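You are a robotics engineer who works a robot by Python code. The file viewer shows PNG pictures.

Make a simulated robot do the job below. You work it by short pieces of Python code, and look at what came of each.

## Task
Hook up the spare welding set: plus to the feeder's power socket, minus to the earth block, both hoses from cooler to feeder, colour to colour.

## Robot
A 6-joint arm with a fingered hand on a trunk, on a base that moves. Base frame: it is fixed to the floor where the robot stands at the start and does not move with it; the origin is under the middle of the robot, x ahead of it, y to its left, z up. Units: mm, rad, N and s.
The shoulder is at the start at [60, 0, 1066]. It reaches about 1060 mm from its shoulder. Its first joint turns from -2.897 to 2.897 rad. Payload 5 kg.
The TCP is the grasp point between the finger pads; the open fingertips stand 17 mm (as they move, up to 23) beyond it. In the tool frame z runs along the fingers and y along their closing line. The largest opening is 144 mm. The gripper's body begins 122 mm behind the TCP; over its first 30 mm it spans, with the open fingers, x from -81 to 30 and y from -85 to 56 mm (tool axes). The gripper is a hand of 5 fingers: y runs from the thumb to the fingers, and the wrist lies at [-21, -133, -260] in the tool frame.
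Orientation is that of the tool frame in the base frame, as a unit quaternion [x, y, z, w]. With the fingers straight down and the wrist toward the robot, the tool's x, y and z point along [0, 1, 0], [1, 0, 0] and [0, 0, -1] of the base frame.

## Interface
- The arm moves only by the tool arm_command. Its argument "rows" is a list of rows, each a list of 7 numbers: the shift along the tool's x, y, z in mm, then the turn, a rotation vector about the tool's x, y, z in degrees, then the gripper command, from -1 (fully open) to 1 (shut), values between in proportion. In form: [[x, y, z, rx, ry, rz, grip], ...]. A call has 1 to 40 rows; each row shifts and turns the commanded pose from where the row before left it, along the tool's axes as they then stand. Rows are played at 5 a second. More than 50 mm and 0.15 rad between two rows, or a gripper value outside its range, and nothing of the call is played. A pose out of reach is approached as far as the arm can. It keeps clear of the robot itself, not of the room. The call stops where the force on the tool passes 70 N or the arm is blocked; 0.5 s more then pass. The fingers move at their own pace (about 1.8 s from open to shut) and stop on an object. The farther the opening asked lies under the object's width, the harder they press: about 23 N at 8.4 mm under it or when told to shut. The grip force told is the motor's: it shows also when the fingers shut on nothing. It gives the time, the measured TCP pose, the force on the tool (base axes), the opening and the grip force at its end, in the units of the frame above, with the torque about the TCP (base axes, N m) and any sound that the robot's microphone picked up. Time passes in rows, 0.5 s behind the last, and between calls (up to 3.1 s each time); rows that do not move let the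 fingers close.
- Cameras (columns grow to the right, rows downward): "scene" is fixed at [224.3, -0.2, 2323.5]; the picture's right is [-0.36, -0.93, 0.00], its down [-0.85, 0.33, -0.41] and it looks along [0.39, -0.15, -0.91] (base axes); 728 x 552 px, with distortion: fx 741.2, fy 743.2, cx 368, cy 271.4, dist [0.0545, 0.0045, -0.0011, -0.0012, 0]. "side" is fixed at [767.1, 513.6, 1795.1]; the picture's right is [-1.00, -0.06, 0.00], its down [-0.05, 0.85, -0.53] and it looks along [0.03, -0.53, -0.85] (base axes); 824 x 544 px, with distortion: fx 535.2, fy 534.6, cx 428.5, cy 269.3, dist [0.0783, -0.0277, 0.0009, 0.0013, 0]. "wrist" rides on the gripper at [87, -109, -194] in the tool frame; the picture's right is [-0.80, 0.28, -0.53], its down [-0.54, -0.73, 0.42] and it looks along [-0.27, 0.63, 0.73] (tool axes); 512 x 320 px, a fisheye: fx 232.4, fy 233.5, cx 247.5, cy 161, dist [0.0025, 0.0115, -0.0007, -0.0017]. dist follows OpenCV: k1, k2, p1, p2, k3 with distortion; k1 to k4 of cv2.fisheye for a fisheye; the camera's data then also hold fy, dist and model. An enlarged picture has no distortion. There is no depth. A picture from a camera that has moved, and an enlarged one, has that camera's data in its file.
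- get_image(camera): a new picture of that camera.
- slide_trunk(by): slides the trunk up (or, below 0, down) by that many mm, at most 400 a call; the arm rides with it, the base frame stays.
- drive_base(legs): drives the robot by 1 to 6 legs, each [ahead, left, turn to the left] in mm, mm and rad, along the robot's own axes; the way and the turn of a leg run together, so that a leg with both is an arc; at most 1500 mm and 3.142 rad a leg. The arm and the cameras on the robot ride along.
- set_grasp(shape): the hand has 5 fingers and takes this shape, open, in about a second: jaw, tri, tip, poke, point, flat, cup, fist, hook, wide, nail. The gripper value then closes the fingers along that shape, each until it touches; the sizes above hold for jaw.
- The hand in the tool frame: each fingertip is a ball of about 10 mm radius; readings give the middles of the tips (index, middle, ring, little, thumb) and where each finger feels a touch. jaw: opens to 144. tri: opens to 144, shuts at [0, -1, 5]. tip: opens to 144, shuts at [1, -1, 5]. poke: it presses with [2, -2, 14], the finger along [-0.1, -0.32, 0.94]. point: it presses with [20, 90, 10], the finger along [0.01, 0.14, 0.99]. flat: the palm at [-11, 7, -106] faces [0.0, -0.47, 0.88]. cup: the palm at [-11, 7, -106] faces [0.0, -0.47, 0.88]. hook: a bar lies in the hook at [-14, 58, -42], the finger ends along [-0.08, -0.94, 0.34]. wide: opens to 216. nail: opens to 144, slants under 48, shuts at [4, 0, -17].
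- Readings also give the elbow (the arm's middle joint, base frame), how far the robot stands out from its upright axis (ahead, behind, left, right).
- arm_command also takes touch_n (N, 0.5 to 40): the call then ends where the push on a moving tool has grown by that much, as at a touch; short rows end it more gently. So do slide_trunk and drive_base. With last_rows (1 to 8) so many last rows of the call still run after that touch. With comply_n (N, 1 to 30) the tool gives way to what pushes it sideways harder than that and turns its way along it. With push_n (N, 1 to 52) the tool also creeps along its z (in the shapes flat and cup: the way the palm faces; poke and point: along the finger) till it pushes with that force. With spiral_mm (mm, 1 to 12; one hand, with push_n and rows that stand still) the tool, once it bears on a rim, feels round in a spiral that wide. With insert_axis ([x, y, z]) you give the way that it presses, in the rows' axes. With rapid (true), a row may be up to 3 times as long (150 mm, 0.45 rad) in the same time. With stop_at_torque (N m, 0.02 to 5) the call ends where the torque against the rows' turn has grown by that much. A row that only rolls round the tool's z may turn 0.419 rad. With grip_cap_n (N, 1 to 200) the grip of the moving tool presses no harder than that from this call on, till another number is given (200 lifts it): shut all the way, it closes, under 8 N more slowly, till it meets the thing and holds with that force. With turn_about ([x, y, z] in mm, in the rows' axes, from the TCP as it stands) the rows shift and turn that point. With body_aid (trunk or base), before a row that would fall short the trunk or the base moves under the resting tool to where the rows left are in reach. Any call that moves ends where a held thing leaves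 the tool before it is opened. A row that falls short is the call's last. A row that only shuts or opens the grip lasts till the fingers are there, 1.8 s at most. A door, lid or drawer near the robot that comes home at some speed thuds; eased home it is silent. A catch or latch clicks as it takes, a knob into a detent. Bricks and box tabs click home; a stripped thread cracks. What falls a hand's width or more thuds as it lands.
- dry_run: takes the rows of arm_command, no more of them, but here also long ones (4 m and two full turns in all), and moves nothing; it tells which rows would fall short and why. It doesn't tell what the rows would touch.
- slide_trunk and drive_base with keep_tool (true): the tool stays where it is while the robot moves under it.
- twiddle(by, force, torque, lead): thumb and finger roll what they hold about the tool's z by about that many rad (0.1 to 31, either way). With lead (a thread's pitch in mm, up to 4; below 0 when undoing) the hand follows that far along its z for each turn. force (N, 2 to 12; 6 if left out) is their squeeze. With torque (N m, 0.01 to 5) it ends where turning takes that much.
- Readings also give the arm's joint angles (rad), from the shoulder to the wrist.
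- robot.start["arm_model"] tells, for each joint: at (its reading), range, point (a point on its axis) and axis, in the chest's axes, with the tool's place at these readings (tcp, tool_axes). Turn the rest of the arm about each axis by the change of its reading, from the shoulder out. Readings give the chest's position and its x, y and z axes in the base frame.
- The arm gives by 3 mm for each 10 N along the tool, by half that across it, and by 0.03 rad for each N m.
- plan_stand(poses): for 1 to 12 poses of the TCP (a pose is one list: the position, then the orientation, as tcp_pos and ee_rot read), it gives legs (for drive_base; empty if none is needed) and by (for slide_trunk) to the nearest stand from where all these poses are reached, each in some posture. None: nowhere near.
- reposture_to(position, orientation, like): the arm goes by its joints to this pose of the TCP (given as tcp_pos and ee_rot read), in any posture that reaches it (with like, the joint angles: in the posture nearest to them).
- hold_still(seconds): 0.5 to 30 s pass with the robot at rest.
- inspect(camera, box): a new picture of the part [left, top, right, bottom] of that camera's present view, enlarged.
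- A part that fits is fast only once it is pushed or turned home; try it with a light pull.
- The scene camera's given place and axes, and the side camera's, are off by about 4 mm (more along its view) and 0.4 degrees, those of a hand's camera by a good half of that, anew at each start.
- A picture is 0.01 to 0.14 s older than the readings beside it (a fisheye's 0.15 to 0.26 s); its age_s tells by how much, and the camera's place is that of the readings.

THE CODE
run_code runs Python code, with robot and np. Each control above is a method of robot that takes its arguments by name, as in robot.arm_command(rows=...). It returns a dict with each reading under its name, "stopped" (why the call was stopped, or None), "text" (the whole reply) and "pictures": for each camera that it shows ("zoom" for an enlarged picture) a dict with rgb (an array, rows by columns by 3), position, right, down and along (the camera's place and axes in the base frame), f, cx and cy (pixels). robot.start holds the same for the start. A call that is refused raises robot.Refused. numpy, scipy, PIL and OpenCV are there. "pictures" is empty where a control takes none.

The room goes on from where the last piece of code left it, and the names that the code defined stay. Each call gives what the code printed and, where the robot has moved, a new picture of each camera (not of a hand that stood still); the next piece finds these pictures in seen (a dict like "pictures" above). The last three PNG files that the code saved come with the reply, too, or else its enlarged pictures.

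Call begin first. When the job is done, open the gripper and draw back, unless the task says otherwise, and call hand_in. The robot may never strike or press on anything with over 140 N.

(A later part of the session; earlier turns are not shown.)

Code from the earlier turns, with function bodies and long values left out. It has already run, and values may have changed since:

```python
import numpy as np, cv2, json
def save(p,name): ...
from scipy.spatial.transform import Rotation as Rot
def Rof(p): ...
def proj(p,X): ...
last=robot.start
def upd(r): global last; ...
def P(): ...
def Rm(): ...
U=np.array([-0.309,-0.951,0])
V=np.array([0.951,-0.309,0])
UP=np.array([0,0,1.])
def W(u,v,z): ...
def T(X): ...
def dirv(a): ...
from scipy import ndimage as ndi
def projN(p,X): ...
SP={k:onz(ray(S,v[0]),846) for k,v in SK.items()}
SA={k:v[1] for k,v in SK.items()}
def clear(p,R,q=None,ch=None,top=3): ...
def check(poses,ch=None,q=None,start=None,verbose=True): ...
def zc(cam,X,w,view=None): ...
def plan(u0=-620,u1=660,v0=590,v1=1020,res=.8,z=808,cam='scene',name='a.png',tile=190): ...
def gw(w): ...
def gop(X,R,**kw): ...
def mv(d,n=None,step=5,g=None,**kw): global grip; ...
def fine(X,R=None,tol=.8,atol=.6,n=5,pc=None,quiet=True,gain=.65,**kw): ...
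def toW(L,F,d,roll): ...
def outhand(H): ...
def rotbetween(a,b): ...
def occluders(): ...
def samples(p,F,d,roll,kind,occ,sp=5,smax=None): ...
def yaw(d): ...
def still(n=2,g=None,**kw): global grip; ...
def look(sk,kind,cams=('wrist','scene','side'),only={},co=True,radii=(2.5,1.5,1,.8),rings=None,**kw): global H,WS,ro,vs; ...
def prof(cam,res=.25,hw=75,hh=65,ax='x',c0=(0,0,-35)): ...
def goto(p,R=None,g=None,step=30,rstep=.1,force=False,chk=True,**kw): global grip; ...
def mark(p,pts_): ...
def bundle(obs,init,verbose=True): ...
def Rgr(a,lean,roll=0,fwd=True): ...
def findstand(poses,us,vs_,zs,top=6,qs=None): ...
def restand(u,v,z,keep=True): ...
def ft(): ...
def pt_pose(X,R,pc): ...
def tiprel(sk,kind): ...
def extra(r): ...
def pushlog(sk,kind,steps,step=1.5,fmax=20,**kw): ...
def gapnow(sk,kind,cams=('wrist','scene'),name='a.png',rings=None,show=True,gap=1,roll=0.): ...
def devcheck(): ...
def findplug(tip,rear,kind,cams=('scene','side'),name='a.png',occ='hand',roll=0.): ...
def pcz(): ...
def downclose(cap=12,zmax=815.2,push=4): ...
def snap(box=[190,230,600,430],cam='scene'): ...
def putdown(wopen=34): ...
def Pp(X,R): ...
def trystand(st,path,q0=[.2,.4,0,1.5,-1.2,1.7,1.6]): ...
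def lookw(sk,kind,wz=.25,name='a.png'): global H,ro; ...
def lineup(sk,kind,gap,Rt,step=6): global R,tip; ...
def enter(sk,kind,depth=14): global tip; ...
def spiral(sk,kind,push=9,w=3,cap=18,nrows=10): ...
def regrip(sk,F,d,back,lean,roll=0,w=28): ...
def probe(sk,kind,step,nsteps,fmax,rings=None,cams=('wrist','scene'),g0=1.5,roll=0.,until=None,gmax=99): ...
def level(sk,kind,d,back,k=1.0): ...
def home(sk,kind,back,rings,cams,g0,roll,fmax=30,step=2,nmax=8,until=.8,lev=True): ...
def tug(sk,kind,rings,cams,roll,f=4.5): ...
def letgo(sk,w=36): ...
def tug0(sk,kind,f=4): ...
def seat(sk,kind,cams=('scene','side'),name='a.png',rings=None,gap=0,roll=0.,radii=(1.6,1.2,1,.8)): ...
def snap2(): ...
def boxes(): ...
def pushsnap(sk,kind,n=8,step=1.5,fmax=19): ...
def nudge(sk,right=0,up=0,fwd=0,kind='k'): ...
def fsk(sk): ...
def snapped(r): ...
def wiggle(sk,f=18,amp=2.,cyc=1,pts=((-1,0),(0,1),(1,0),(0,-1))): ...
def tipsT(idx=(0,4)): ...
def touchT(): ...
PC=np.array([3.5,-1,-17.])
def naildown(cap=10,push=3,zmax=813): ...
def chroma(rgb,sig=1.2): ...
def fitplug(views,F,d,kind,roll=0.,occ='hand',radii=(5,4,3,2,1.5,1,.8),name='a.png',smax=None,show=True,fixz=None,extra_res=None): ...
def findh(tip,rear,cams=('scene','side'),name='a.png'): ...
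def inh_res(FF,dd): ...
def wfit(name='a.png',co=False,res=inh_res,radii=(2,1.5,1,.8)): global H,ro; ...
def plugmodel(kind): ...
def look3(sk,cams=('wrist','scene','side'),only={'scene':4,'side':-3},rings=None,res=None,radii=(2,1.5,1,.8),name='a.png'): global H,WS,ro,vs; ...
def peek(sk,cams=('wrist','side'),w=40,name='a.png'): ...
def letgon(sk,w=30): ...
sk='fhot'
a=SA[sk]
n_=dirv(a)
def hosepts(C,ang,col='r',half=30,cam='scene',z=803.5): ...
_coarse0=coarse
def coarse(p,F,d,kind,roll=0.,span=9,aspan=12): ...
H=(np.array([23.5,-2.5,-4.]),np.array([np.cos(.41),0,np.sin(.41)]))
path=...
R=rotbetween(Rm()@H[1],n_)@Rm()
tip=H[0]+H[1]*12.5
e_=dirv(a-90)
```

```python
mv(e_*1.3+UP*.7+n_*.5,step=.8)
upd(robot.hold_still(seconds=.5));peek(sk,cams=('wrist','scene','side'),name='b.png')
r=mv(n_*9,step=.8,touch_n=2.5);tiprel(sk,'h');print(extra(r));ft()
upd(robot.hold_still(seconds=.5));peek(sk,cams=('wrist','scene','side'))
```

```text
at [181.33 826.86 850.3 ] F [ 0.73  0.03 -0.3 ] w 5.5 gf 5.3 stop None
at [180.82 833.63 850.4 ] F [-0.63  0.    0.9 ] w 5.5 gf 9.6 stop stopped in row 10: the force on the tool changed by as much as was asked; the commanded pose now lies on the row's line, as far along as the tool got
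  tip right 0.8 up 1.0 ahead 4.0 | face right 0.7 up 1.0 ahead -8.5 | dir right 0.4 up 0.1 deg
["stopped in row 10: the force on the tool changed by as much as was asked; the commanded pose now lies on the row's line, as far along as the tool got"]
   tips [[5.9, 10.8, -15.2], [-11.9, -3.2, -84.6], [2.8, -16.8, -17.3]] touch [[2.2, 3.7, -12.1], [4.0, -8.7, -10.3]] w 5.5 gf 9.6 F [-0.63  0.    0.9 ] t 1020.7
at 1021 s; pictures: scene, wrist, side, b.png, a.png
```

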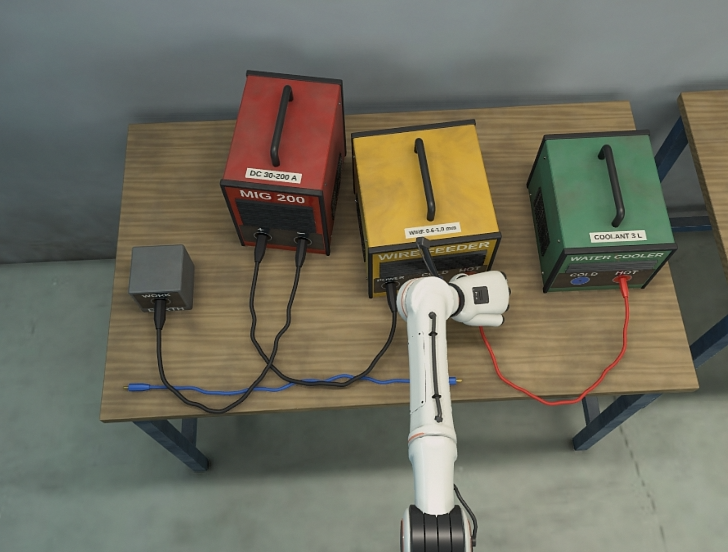

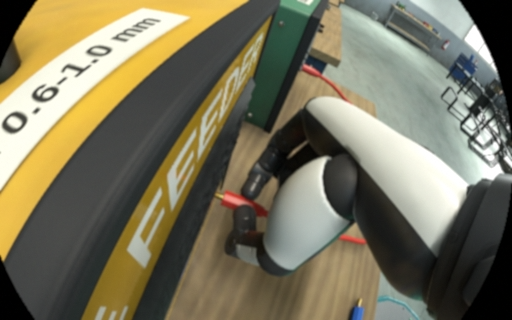

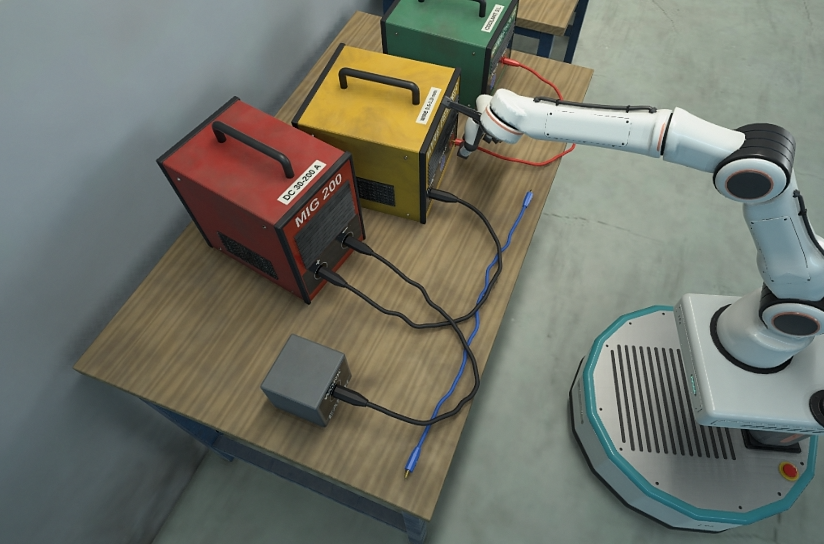

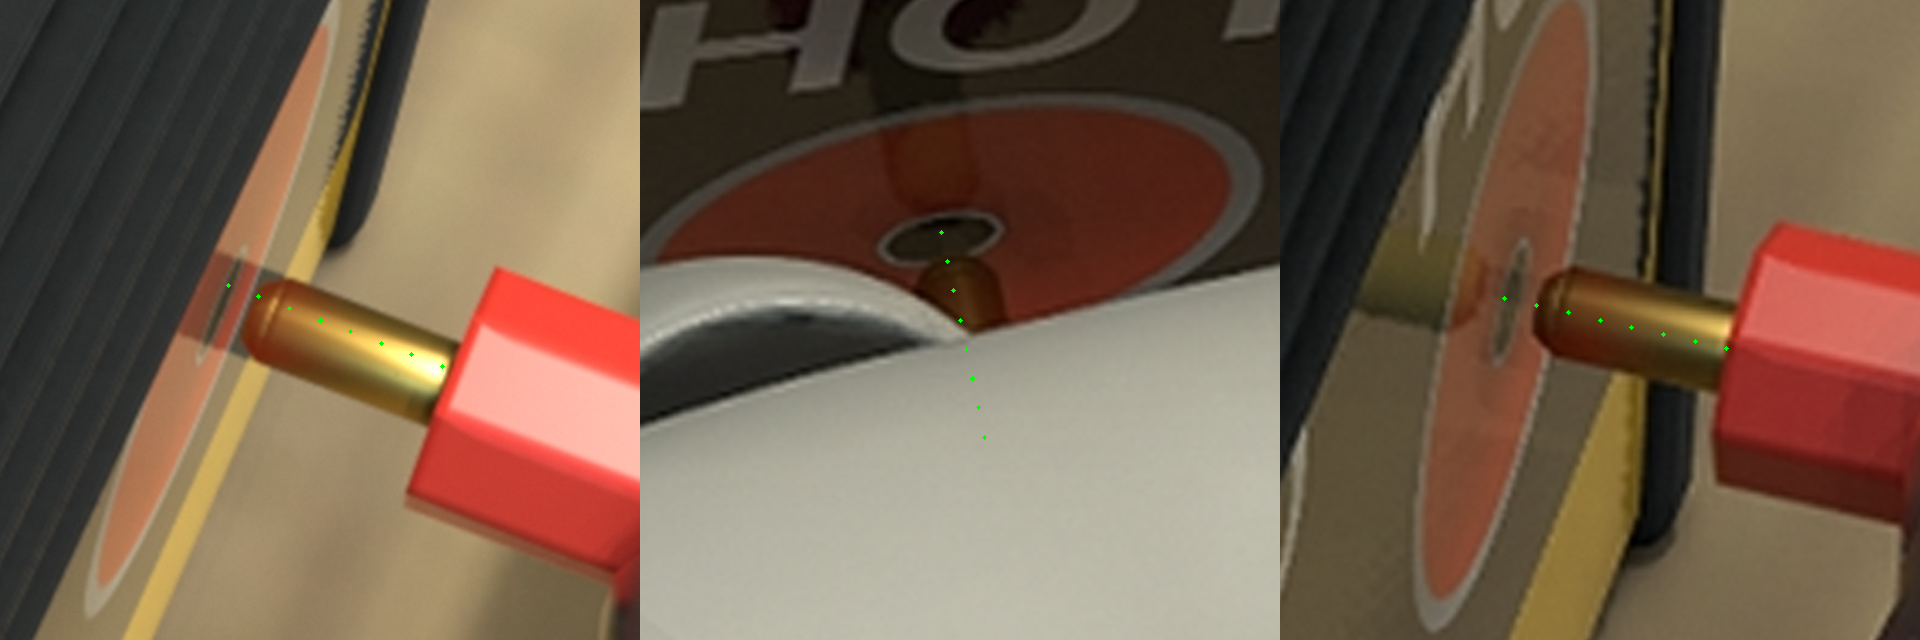

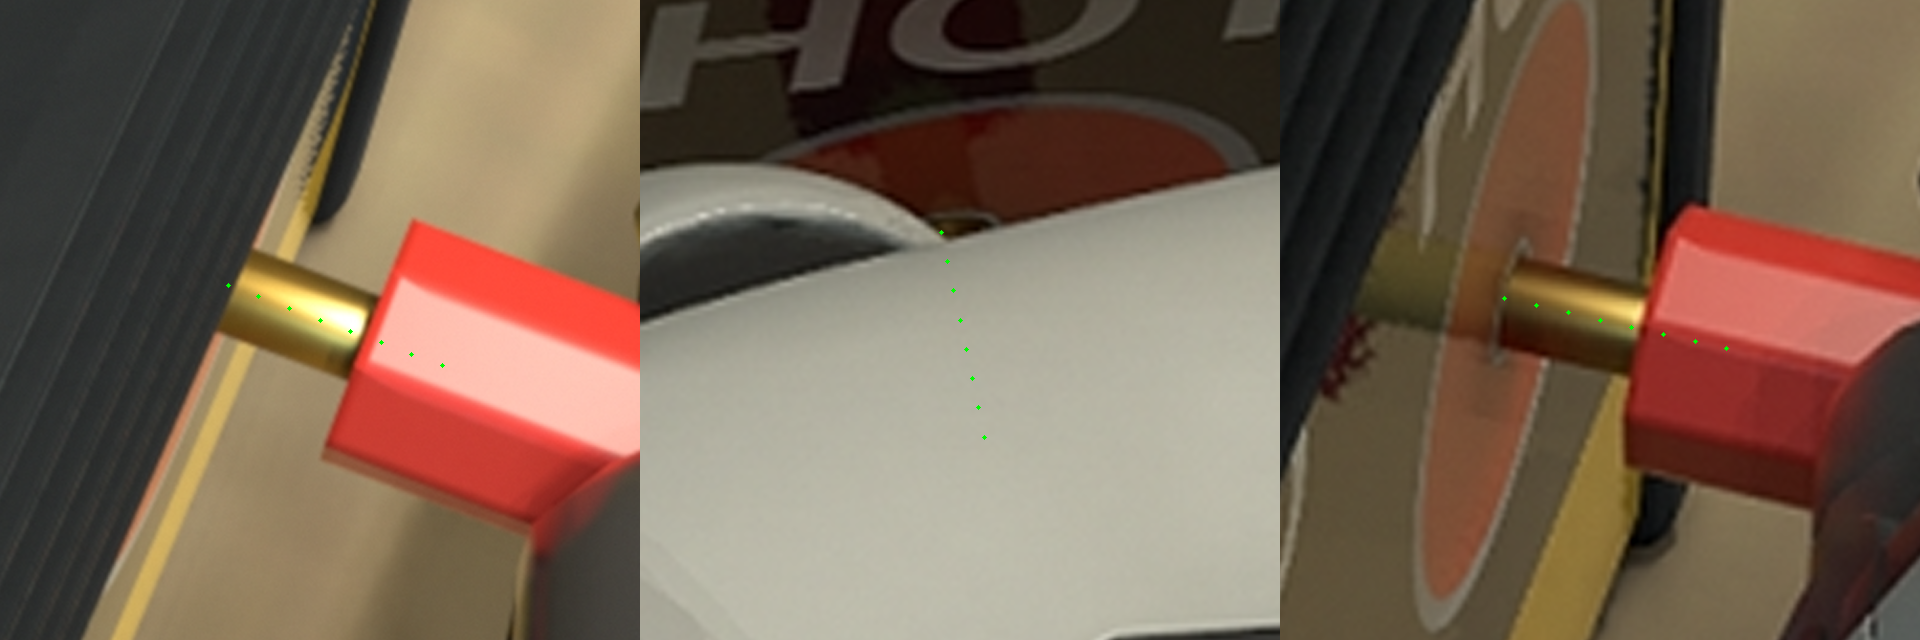

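```python
def pushhose(sk,nmax=12,fmax=14):
    for i in range(4):
        r=nudge(sk,0,0.1,1.3)
        if snapped(r): return True
        if fsk(sk)[0]<-5.5: break
    still(2,grip_cap_n=18);seq=[(0,.5),(-.5,0),(.5,.3),(.5,-.3),(-.5,0),(0,.3),(0,0),(0,0)]
    for i in range(nmax):
        f=fsk(sk);rr,uu=seq[i%len(seq)];uu+=float(np.clip((f[2]+.3)*.3,-.4,.4));rr+=float(np.clip(f[1]*.2,-.3,.3))
        r=nudge(sk,round(rr,1),round(uu,1),1.2 if f[0]>-fmax+2 else 0.);print('    gf',last['grip_force'],T(last['moment']),last['touch'][0],last['touch'][4])
        if snapped(r): return True
        F_,d_=outhand(H)
        if r['stopped'] or (F_-SP[sk])@dirv(SA[sk])>3.5: return False
    return False
got=pushhose(sk);print(got);ft();upd(robot.hold_still(seconds=.5));peek(sk);print(clear(P(),Rm()))
```

```text
nudge (0, 0.1, 1.3) face ahead -8.3 right 0.8 up 0.8 | F along -2.6 right -0.6 up -0.0 []
nudge (0, 0.1, 1.3) face ahead -7.3 right -0.9 up 1.7 | F along -3.7 right -1.2 up 0.1 []
nudge (0, 0.1, 1.3) face ahead -5.7 right 0.7 up 1.1 | F along -2.6 right -0.7 up -0.2 []
nudge (0, 0.1, 1.3) face ahead -6.4 right 1.0 up -0.6 | F along -5.1 right -0.9 up 0.6 []
nudge (-0.2, 0.5, 1.2) face ahead -3.6 right 0.8 up 1.4 | F along -6.4 right -1.4 up -0.2 []
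    gf 18.3 [ 0.06 -0.    0.08] [1.2, 4.4, -9.6] [2.6, -8.7, -9.3]
nudge (-0.8, 0.0, 1.2) face ahead -3.4 right 0.6 up 1.1 | F along -7.5 right -0.3 up 0.7 []
    gf 18.6 [ 0.06  0.01 -0.01] [0.7, 3.9, -10.0] [0.7, -9.2, -9.1]
nudge (0.4, 0.6, 1.2) face ahead -4.0 right 0.0 up 1.3 | F along -8.8 right -0.8 up -0.3 []
    gf 18.0 [0.09 0.02 0.06] [1.3, 3.4, -10.5] [3.4, -9.2, -9.3]
nudge (0.3, -0.3, 1.2) face ahead -2.5 right -0.1 up -0.5 | F along -10.2 right -1.5 up 0.3 []
    gf 17.8 [ 0.13 -0.02  0.07] [1.0, 4.2, -10.6] [3.6, -9.4, -9.4]
nudge (-0.8, 0.2, 1.2) face ahead -1.3 right 0.6 up 2.6 | F along -11.4 right -0.9 up -0.7 []
    gf 18.2 [0.08 0.02 0.07] [2.7, 4.3, -9.3] [3.4, -9.6, -8.7]
nudge (-0.2, 0.2, 1.2) face ahead 0.8 right -0.1 up 3.2 | F along -8.9 right -0.1 up -0.1 []
    gf 18.0 [0.07 0.   0.04] [1.6, 3.4, -10.5] [2.2, -8.4, -9.7]
nudge (-0.0, 0.1, 1.2) face ahead 2.9 right -0.3 up 1.9 | F along -8.9 right -1.6 up -1.0 ['heard: snap']
    gf 17.8 [ 0.09 -0.01  0.06] [1.8, 4.0, -10.1] [2.8, -8.7, -9.3]
True
   tips [[5.0, 11.2, -15.2], [-12.0, -3.0, -84.0], [2.6, -17.1, -17.5]] touch [[1.8, 4.0, -10.1], [2.8, -8.7, -9.3]] w 3.4 gf 17.8 F [-0.48 -8.88 -1.1 ] t 1032.2
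[(11, 'idxK', 'feedg'), (12, 'idxD', 'feed'), (24, 'cam', 'feedh')]
at 1033 s; pictures: scene, wrist, side, a.png
```

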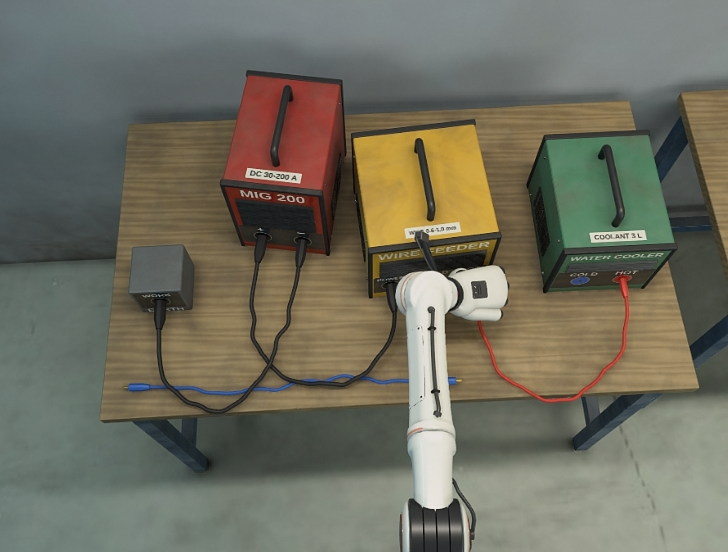

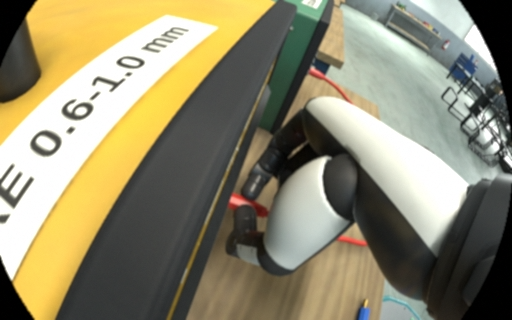

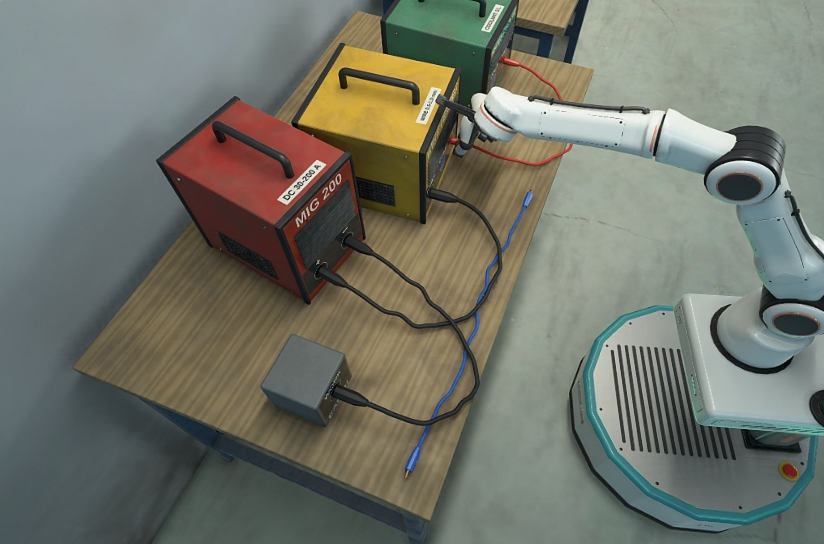

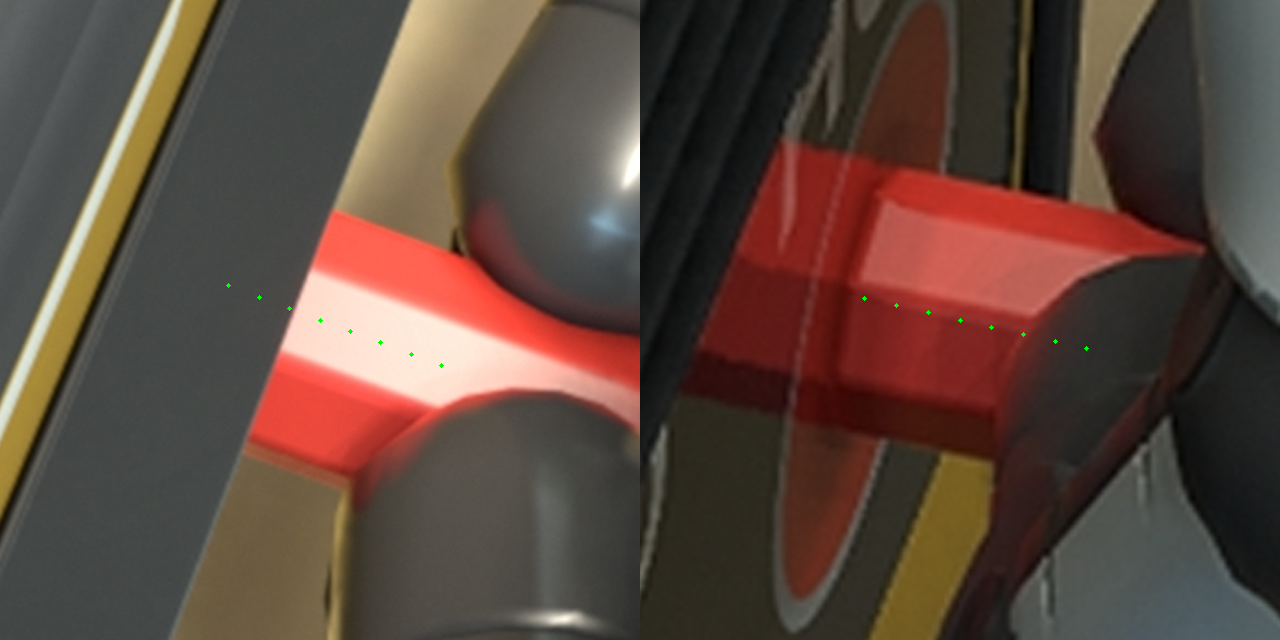

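```python
nudge(sk,0,0,.8);tug0(sk,'h',f=3)
letgon(sk)
gop(W(250,690,1000),Rgr(a,15,0),step=20,rstep=.07)
peek(sk,cams=('wrist','scene','side'),w=70);devcheck()
plan(-620,660,520,900,res=.7,name='b.png')
```

```text
nudge (0, 0, 0.8) face ahead 2.9 right -0.4 up 1.9 | F along -11.6 right -0.1 up -0.9 []
face ahead 2.4 right -0.4 up 1.7 | F along -4.3 right 0.1 up -0.2 gf 18.0 tipx [5.0, -12.0, 2.6] []
face ahead 1.6 right -0.6 up 1.7 | F along -1.4 right -0.4 up -1.8 gf 17.9 tipx [5.0, -12.0, 3.9] []
face ahead 1.3 right -0.5 up 1.5 | F along 2.2 right 0.3 up -1.7 gf 17.8 tipx [5.0, -12.0, 3.9] []
face ahead -0.4 right -0.7 up 1.9 | F along 3.4 right 0.3 up -2.3 gf 17.8 tipx [5.3, -12.0, 4.4] []
face ahead -0.0 right -0.4 up 1.6 | F along -2.6 right -0.4 up -1.3 gf 17.5 tipx [5.3, -12.0, 4.4] []
[] []
at [177.82 834.45 857.  ] F [-0.92 -0.09 -0.6 ] w 30.3 gf 0.0 stop None
at [179.84 821.75 884.2 ] F [-0.75  0.7   0.4 ] w 30.3 gf 0.1 stop None
at [182.34 793.02 916.5 ] F [ 0.51  0.38 -0.3 ] w 30.3 gf 0.0 stop None
at [251.25 689.98 980.6 ] err [ 0.36 -1.03 -2.07] aerr [0.04 0.07 0.03] F [0.23 0.6  0.6 ] w 30.3 gf 0.1
lmig moved [0.1  0.01 0.  ] angle 79.6 109.8 21.9
lfeed moved [-0.09  0.05  0.  ] angle 94.3 109.9 22.1
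lcool moved [ 0.04 -0.05  0.  ] angle 89.5 110.2 22.1
at 1047 s; pictures: scene, wrist, side, a.png, b.png
```

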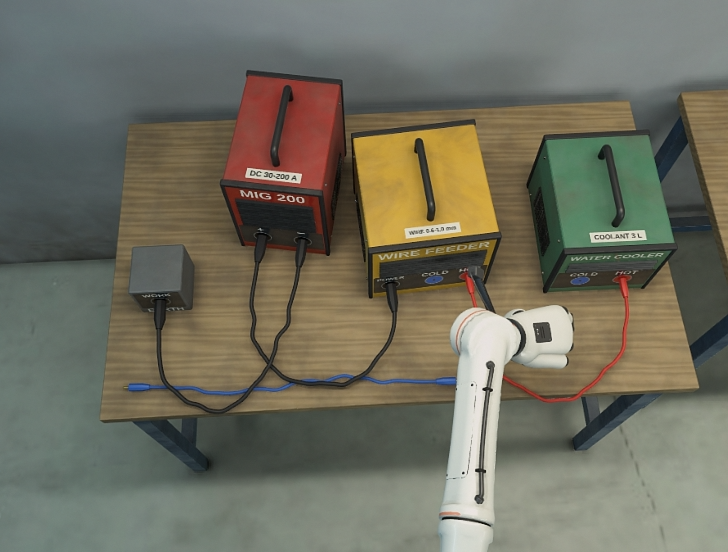

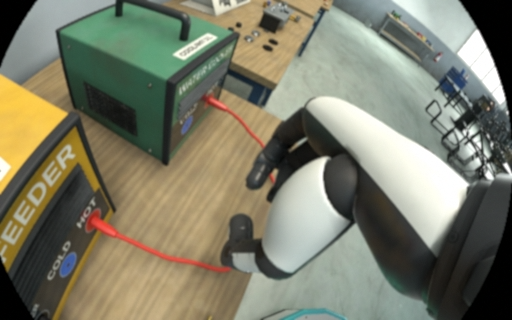

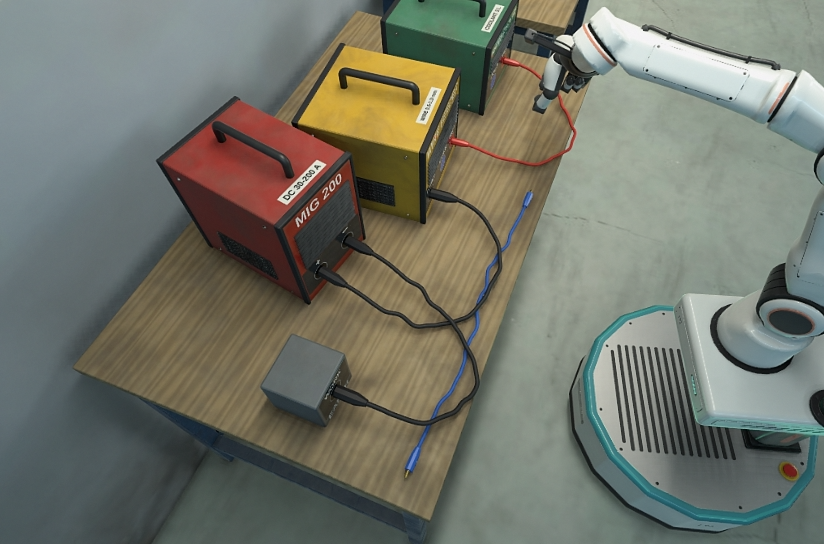

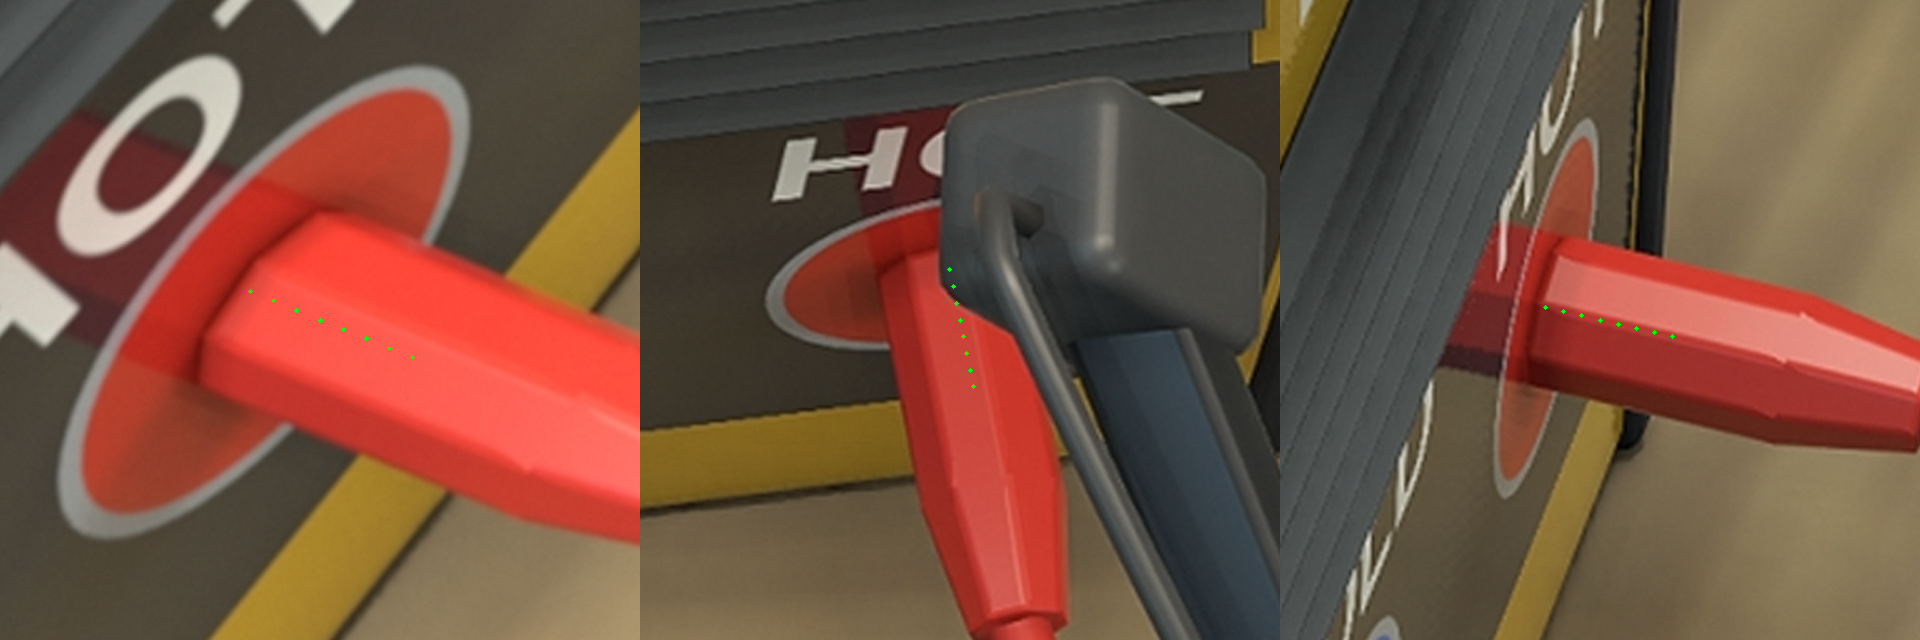

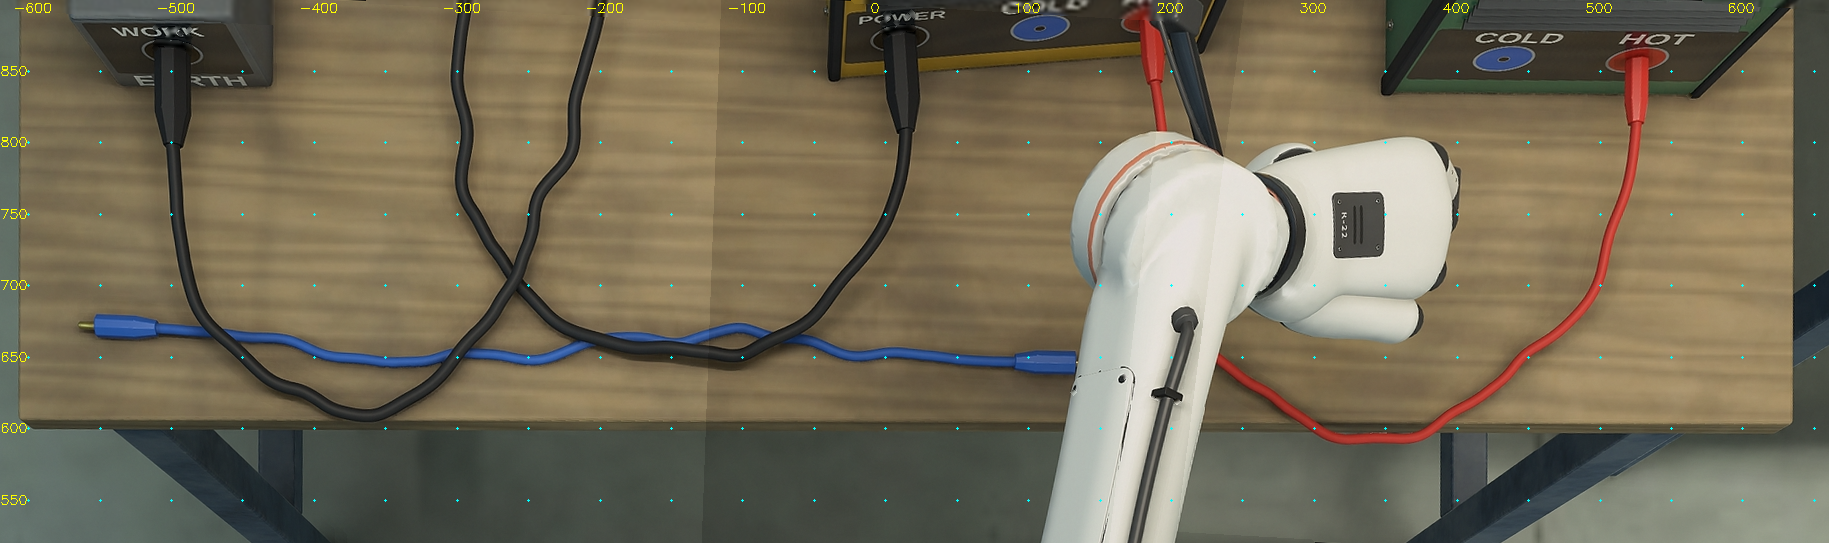

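```python
path=[Pp(W(250,680,980),Rgr(135,3,0)),Pp(W(280,680,960),Rgr(178,3,0))];print(check(path))
for p,R_ in path: goto(p,R_,step=25,rstep=.12)
F,d,ro=findh((145,644),(90,647),cams=('scene','side'),name='b.png')
Rp=Rgr(yaw(d)+180,3,0.5);Xp=F-d*18
poses=[Pp(Xp+UP*50,Rp),Pp(Xp+UP*3,Rp),Pp(W(160,660,845),Rp),Pp(W(300,690,852),Rp)]
res=findstand(poses,[-250,-150,-50,50],[-40,30],[860,950],qs=last['joint angles'],top=6)
```

```text
to [253. 679. 963.] smin 0.32 marg 0.53 err 0.0 (108, 'idxP', 'coolg') [ 0.64  0.13  0.    1.49 -0.58  1.08  0.28]
  to [283. 681. 943.] smin 0.32 marg 0.54 err 0.1 (96, 'rinP', 'coolg') [ 0.88  0.27  0.    1.37  0.11  1.16 -0.98]
True
at [253.54 678.74 964.1 ] err [ 1.02 -0.05  1.26] aerr [-0.23 -0.16 -0.04] F [ 0.57  0.19 -0.1 ] w 30.3 gf 0.1
at [282.71 679.91 943.  ] err [ 0.1  -0.92  0.16] aerr [ 0.15  0.39 -0.05] F [ 0.16 -0.16 -0.5 ] w 30.3 gf 0.0
fit F [132.17 646.12 807.53] yaw -0.9 pitch -0.6 roll -4.1 good 0.96
(0.26, 0.26, 0.51, -50, 30, 860, (999,))
(0.24, 0.24, 0.74, -150, 30, 950, (999,))
(0.23, 0.23, 0.69, -50, -40, 860, (999,))
(0.23, 0.23, 0.6, 50, -40, 860, (999,))
(0.21, 0.21, 0.66, -150, 30, 860, (684, 'upper', 'earth'))
(0.21, 0.21, 0.42, 50, 30, 860, (999,))
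at 1050 s; pictures: scene, wrist, side, b.png
```

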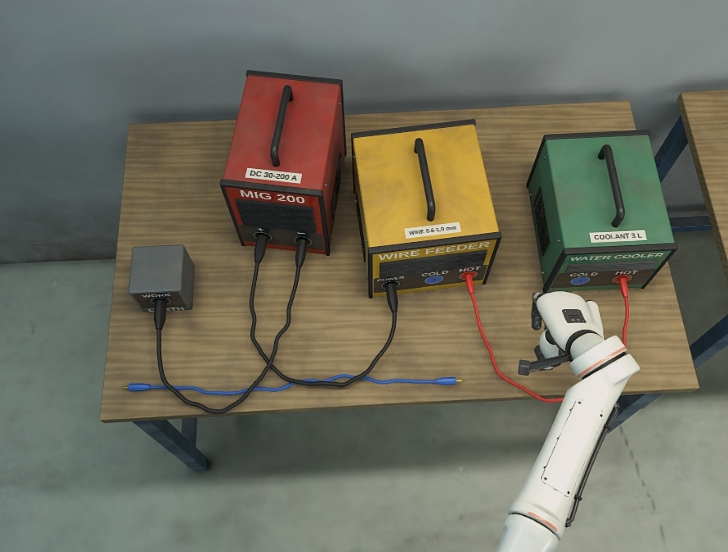

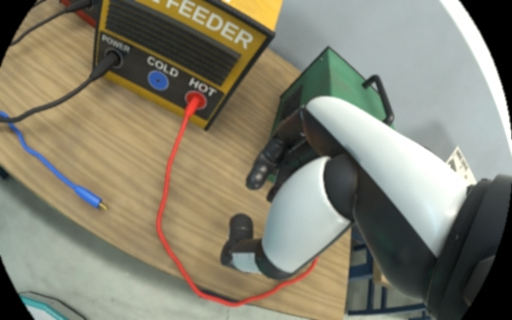

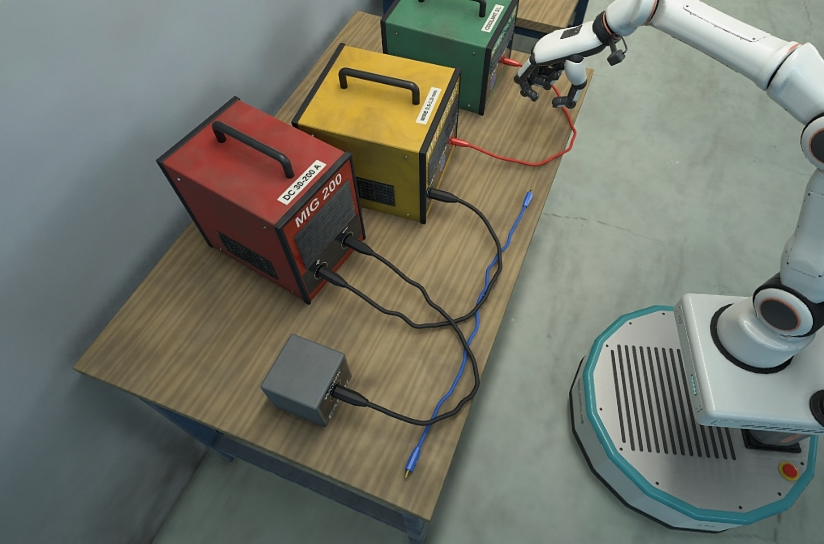

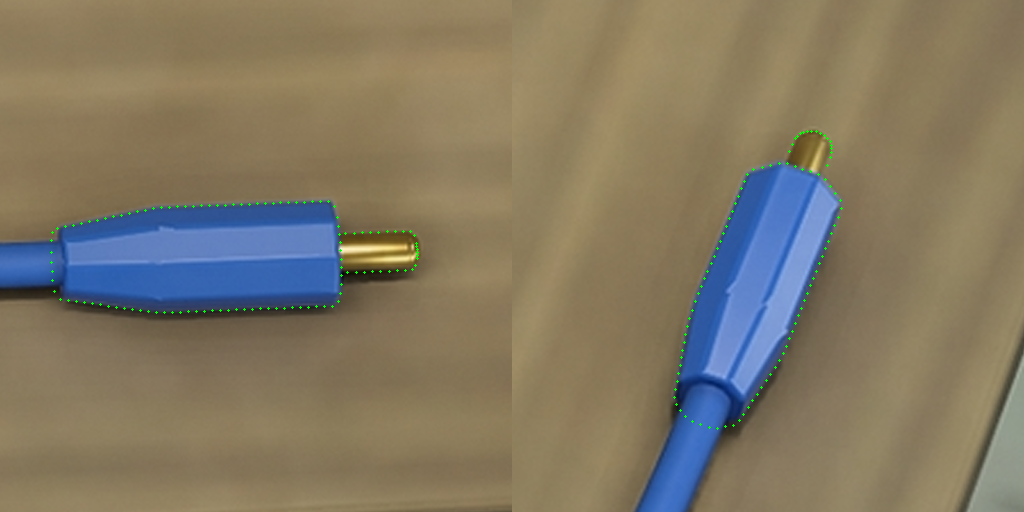

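```python
restand(-70,20,880,keep=True)
path=[Pp(W(130,650,900),Rp),Pp(Xp+UP*45,Rp)];print(check(path))
for p,R_ in path: goto(p,R_,step=25,g=gw(30))
fine(Xp+UP*22,Rp,n=3);upd(robot.hold_still(seconds=.5))
v=zc('wrist',F-d*15,100)
F2,d2,ro2=fitplug([v],F,d,'h',roll=ro,radii=(3,2,1.5,1,.8),fixz=807.5,name='b.png')
print(T(F2-F),tipsT(),T(F2-d2*18))
if np.linalg.norm(F2-F)<3.5 and naildown(cap=10):
    mv(UP*12,step=3);ft()
    save(np.hstack([zc('wrist',P()+Rm()@PC,90)['rgb'],cv2.resize(zc('side',P()+Rm()@PC,100)['rgb'],(512,512))]),'a.png')
```

```text
trunk None
base None
chest [-73.15  19.65 879.1 ] tcp [280.56 680.36 943.2 ] [ 1.02  0.51  0.    1.08  0.12  1.29 -1.13]
  to [133. 651. 883.] smin 0.29 marg 0.58 err 0.0 (98, 'idxD', 'table') [ 0.84  0.18  0.    1.68  0.26  0.9  -1.  ]
  to [117. 647. 836.] smin 0.29 marg 0.59 err 0.0 (51, 'idxD', 'table') [ 0.81  0.19  0.    1.79  0.35  0.77 -1.03]
True
at [131.45 649.68 881.  ] err [-1.16 -1.35 -1.85] aerr [-0.13 -0.31 -0.04] F [-0.09  0.92 -0.1 ] w 30.4 gf 0.1
at [118.32 648.99 836.5 ] err [1.52 1.5  0.95] aerr [ 0.18  0.31 -0.12] F [ 0.12 -0.38 -0.3 ] w 30.4 gf 0.1
fine: err [ 0.56  0.48 -0.14] aerr [ 0.18  0.32 -0.21] F [-0.26 -0.5  -0.4 ] n 2
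fit F [133.75 646.23 807.54] yaw -0.9 pitch -0.1 roll -6.6 good 1.00
[1.58 0.11 0.01] [array([115.8, 673.8, 828.5]), array([115.4, 620.2, 828.8])] [115.75 646.52 807.57]
at [118.16 647.89 794.9 ] F [-0.25  0.13  1.  ] w 30.8 gf 0.0 stop stopped in row 11: the force on the tool changed by as much as was asked; the commanded pose now lies on the row's line, as far along as the tool got
[array([116.7, 673.7, 810.8]), array([116.2, 620.1, 811.3])] [(4, array([120. , 629.7, 800.7]), [-1.8, -18.1, -6.1])]
pinch z 810.6 [array([115.6, 673.1, 809.5]), array([113.5, 621.4, 811.2])]
[array([113.8, 661. , 810.7]), array([114.1, 630.7, 812.5])] [(0, array([113.7, 654.6, 809.4]), [4.4, 7.0, -15.7]), (4, array([115.3, 639.1, 811.2]), [2.7, -8.4, -17.8])] None w 12.2 gf 10.3
at [116.51 647.77 804.8 ] F [ 0.63  0.31 -0.8 ] w 9.7 gf 10.2 stop None
   tips [[4.4, 13.8, -16.2], [-12.6, -3.7, -82.6], [3.3, -17.0, -18.4]] touch [[4.9, 5.5, -16.5], [3.3, -8.0, -17.5]] w 9.7 gf 10.2 F [ 0.63  0.31 -0.8 ] t 1066.3
at 1066 s; pictures: scene, wrist, side, b.png, a.png
```

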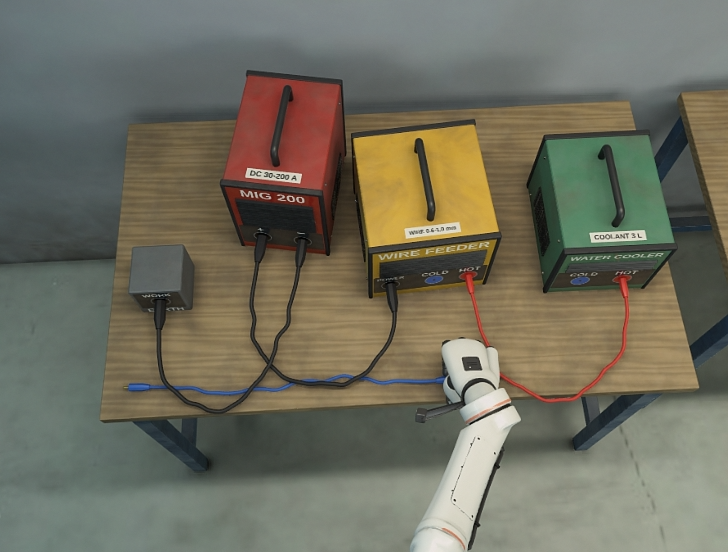

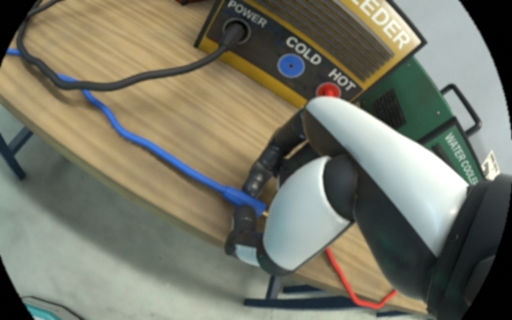

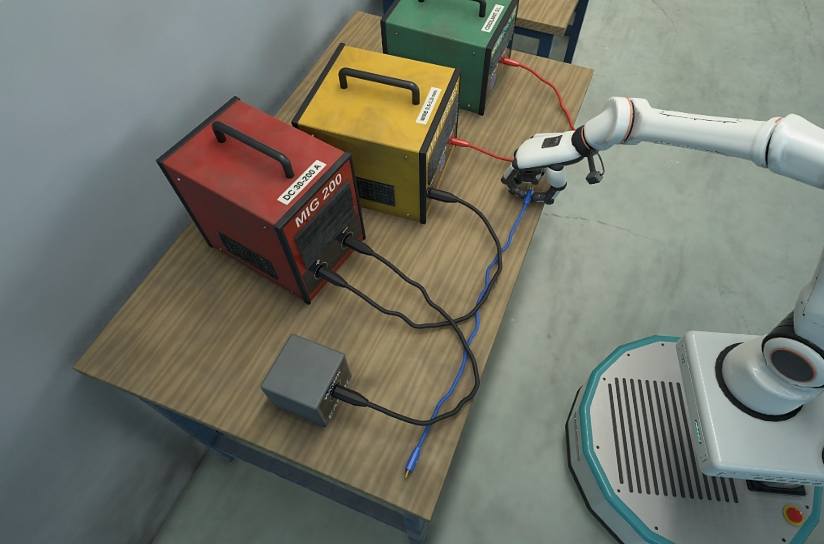

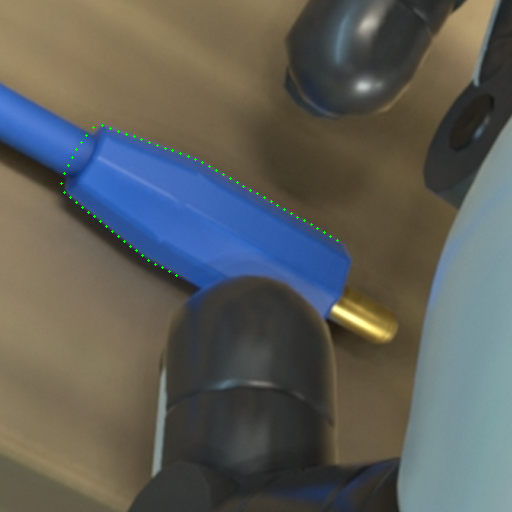

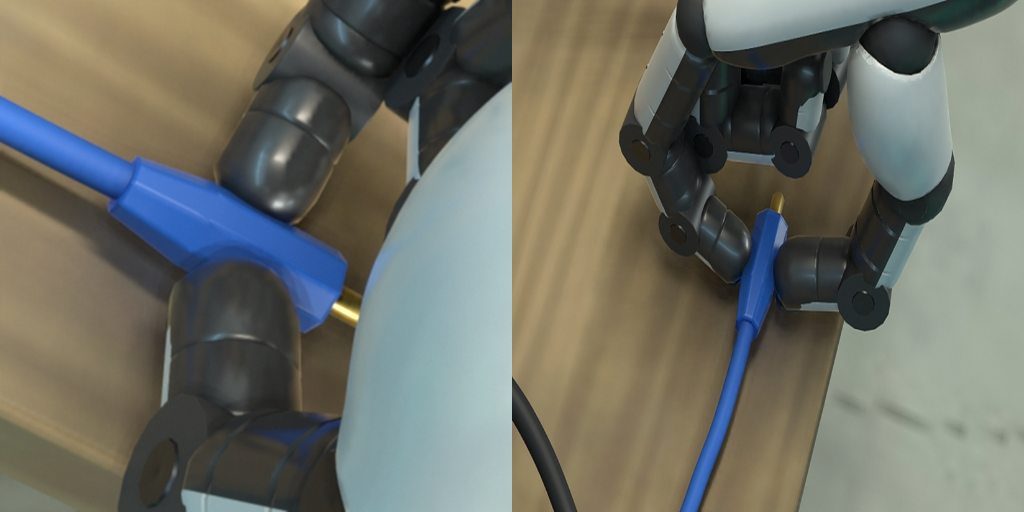

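```python
r=mv(U*25+V*8+UP*24,step=4,touch_n=3)
r=mv(U*130+V*20+UP*4,step=5,touch_n=3);ft()
plan(-620,400,560,900,res=.65)
```

```text
at [143.17 656.65 827.3 ] F [-0.94  0.96 -1.  ] w 9.7 gf 10.0 stop None
at [272.14 675.21 831.3 ] F [ 0.22 -0.35 -0.2 ] w 10.1 gf 10.2 stop None
   tips [[5.3, 12.9, -17.0], [-11.7, -3.2, -83.9], [3.4, -17.5, -17.5]] touch [[4.5, 5.6, -16.0], [3.1, -9.1, -17.3]] w 10.1 gf 10.2 F [ 0.22 -0.35 -0.2 ] t 1074.4
at 1074 s; pictures: scene, wrist, side, a.png
```

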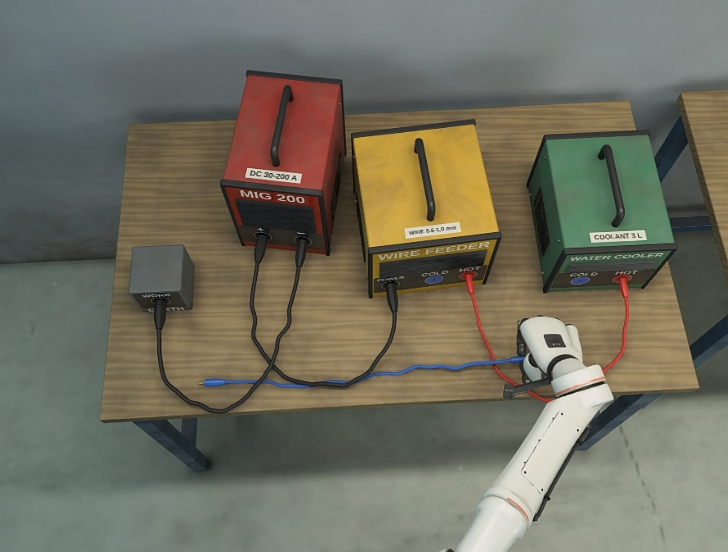

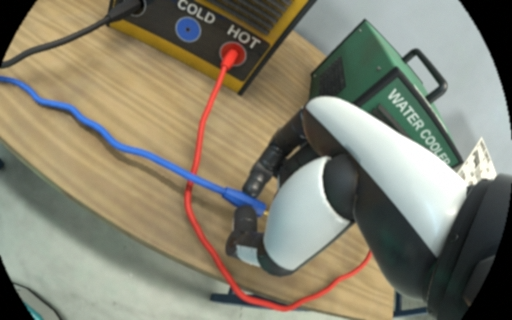

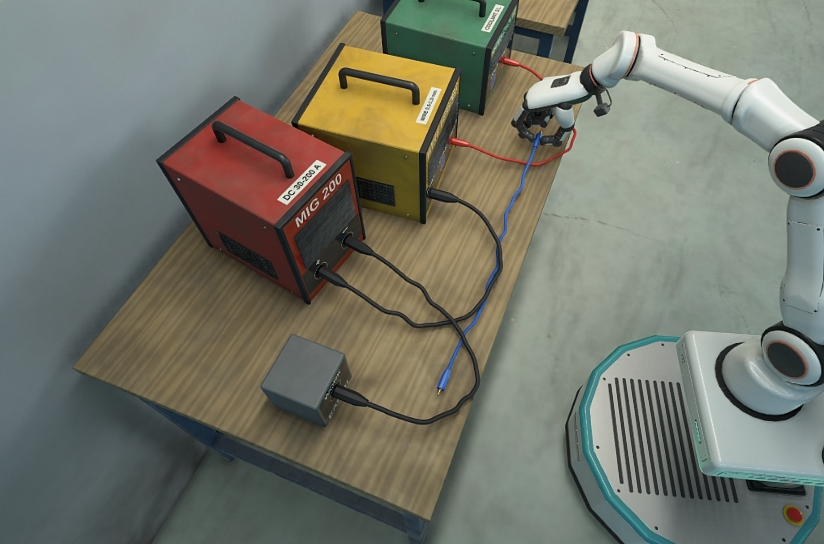

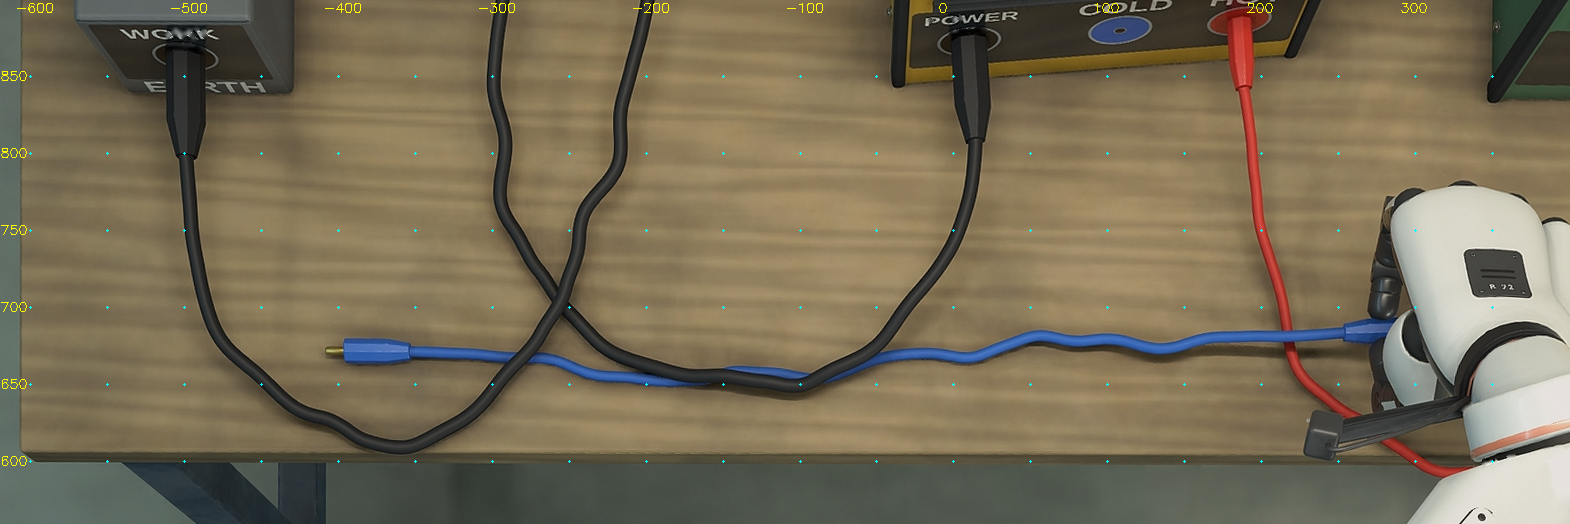

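```python
restand(130,20,None,keep=True)
r=mv(U*190+V*10+UP*3,step=5,touch_n=3);ft()
plan(-620,400,560,900,res=.65)
```

```text
base None
chest [127.76  18.07 879.2 ] tcp [269.16 674.66 832.  ] [ 0.71  0.2   0.    1.78  0.31  0.7  -0.88]
at [462.47 683.22 836.  ] F [-0.31  1.27 -0.4 ] w 9.9 gf 10.6 stop None
   tips [[4.4, 13.9, -16.9], [-11.7, -3.2, -83.9], [3.0, -16.5, -18.1]] touch [[3.6, 6.3, -15.5], [2.9, -9.2, -17.4]] w 9.9 gf 10.6 F [-0.31  1.27 -0.4 ] t 1087.4
at 1087 s; pictures: scene, wrist, side, a.png
```

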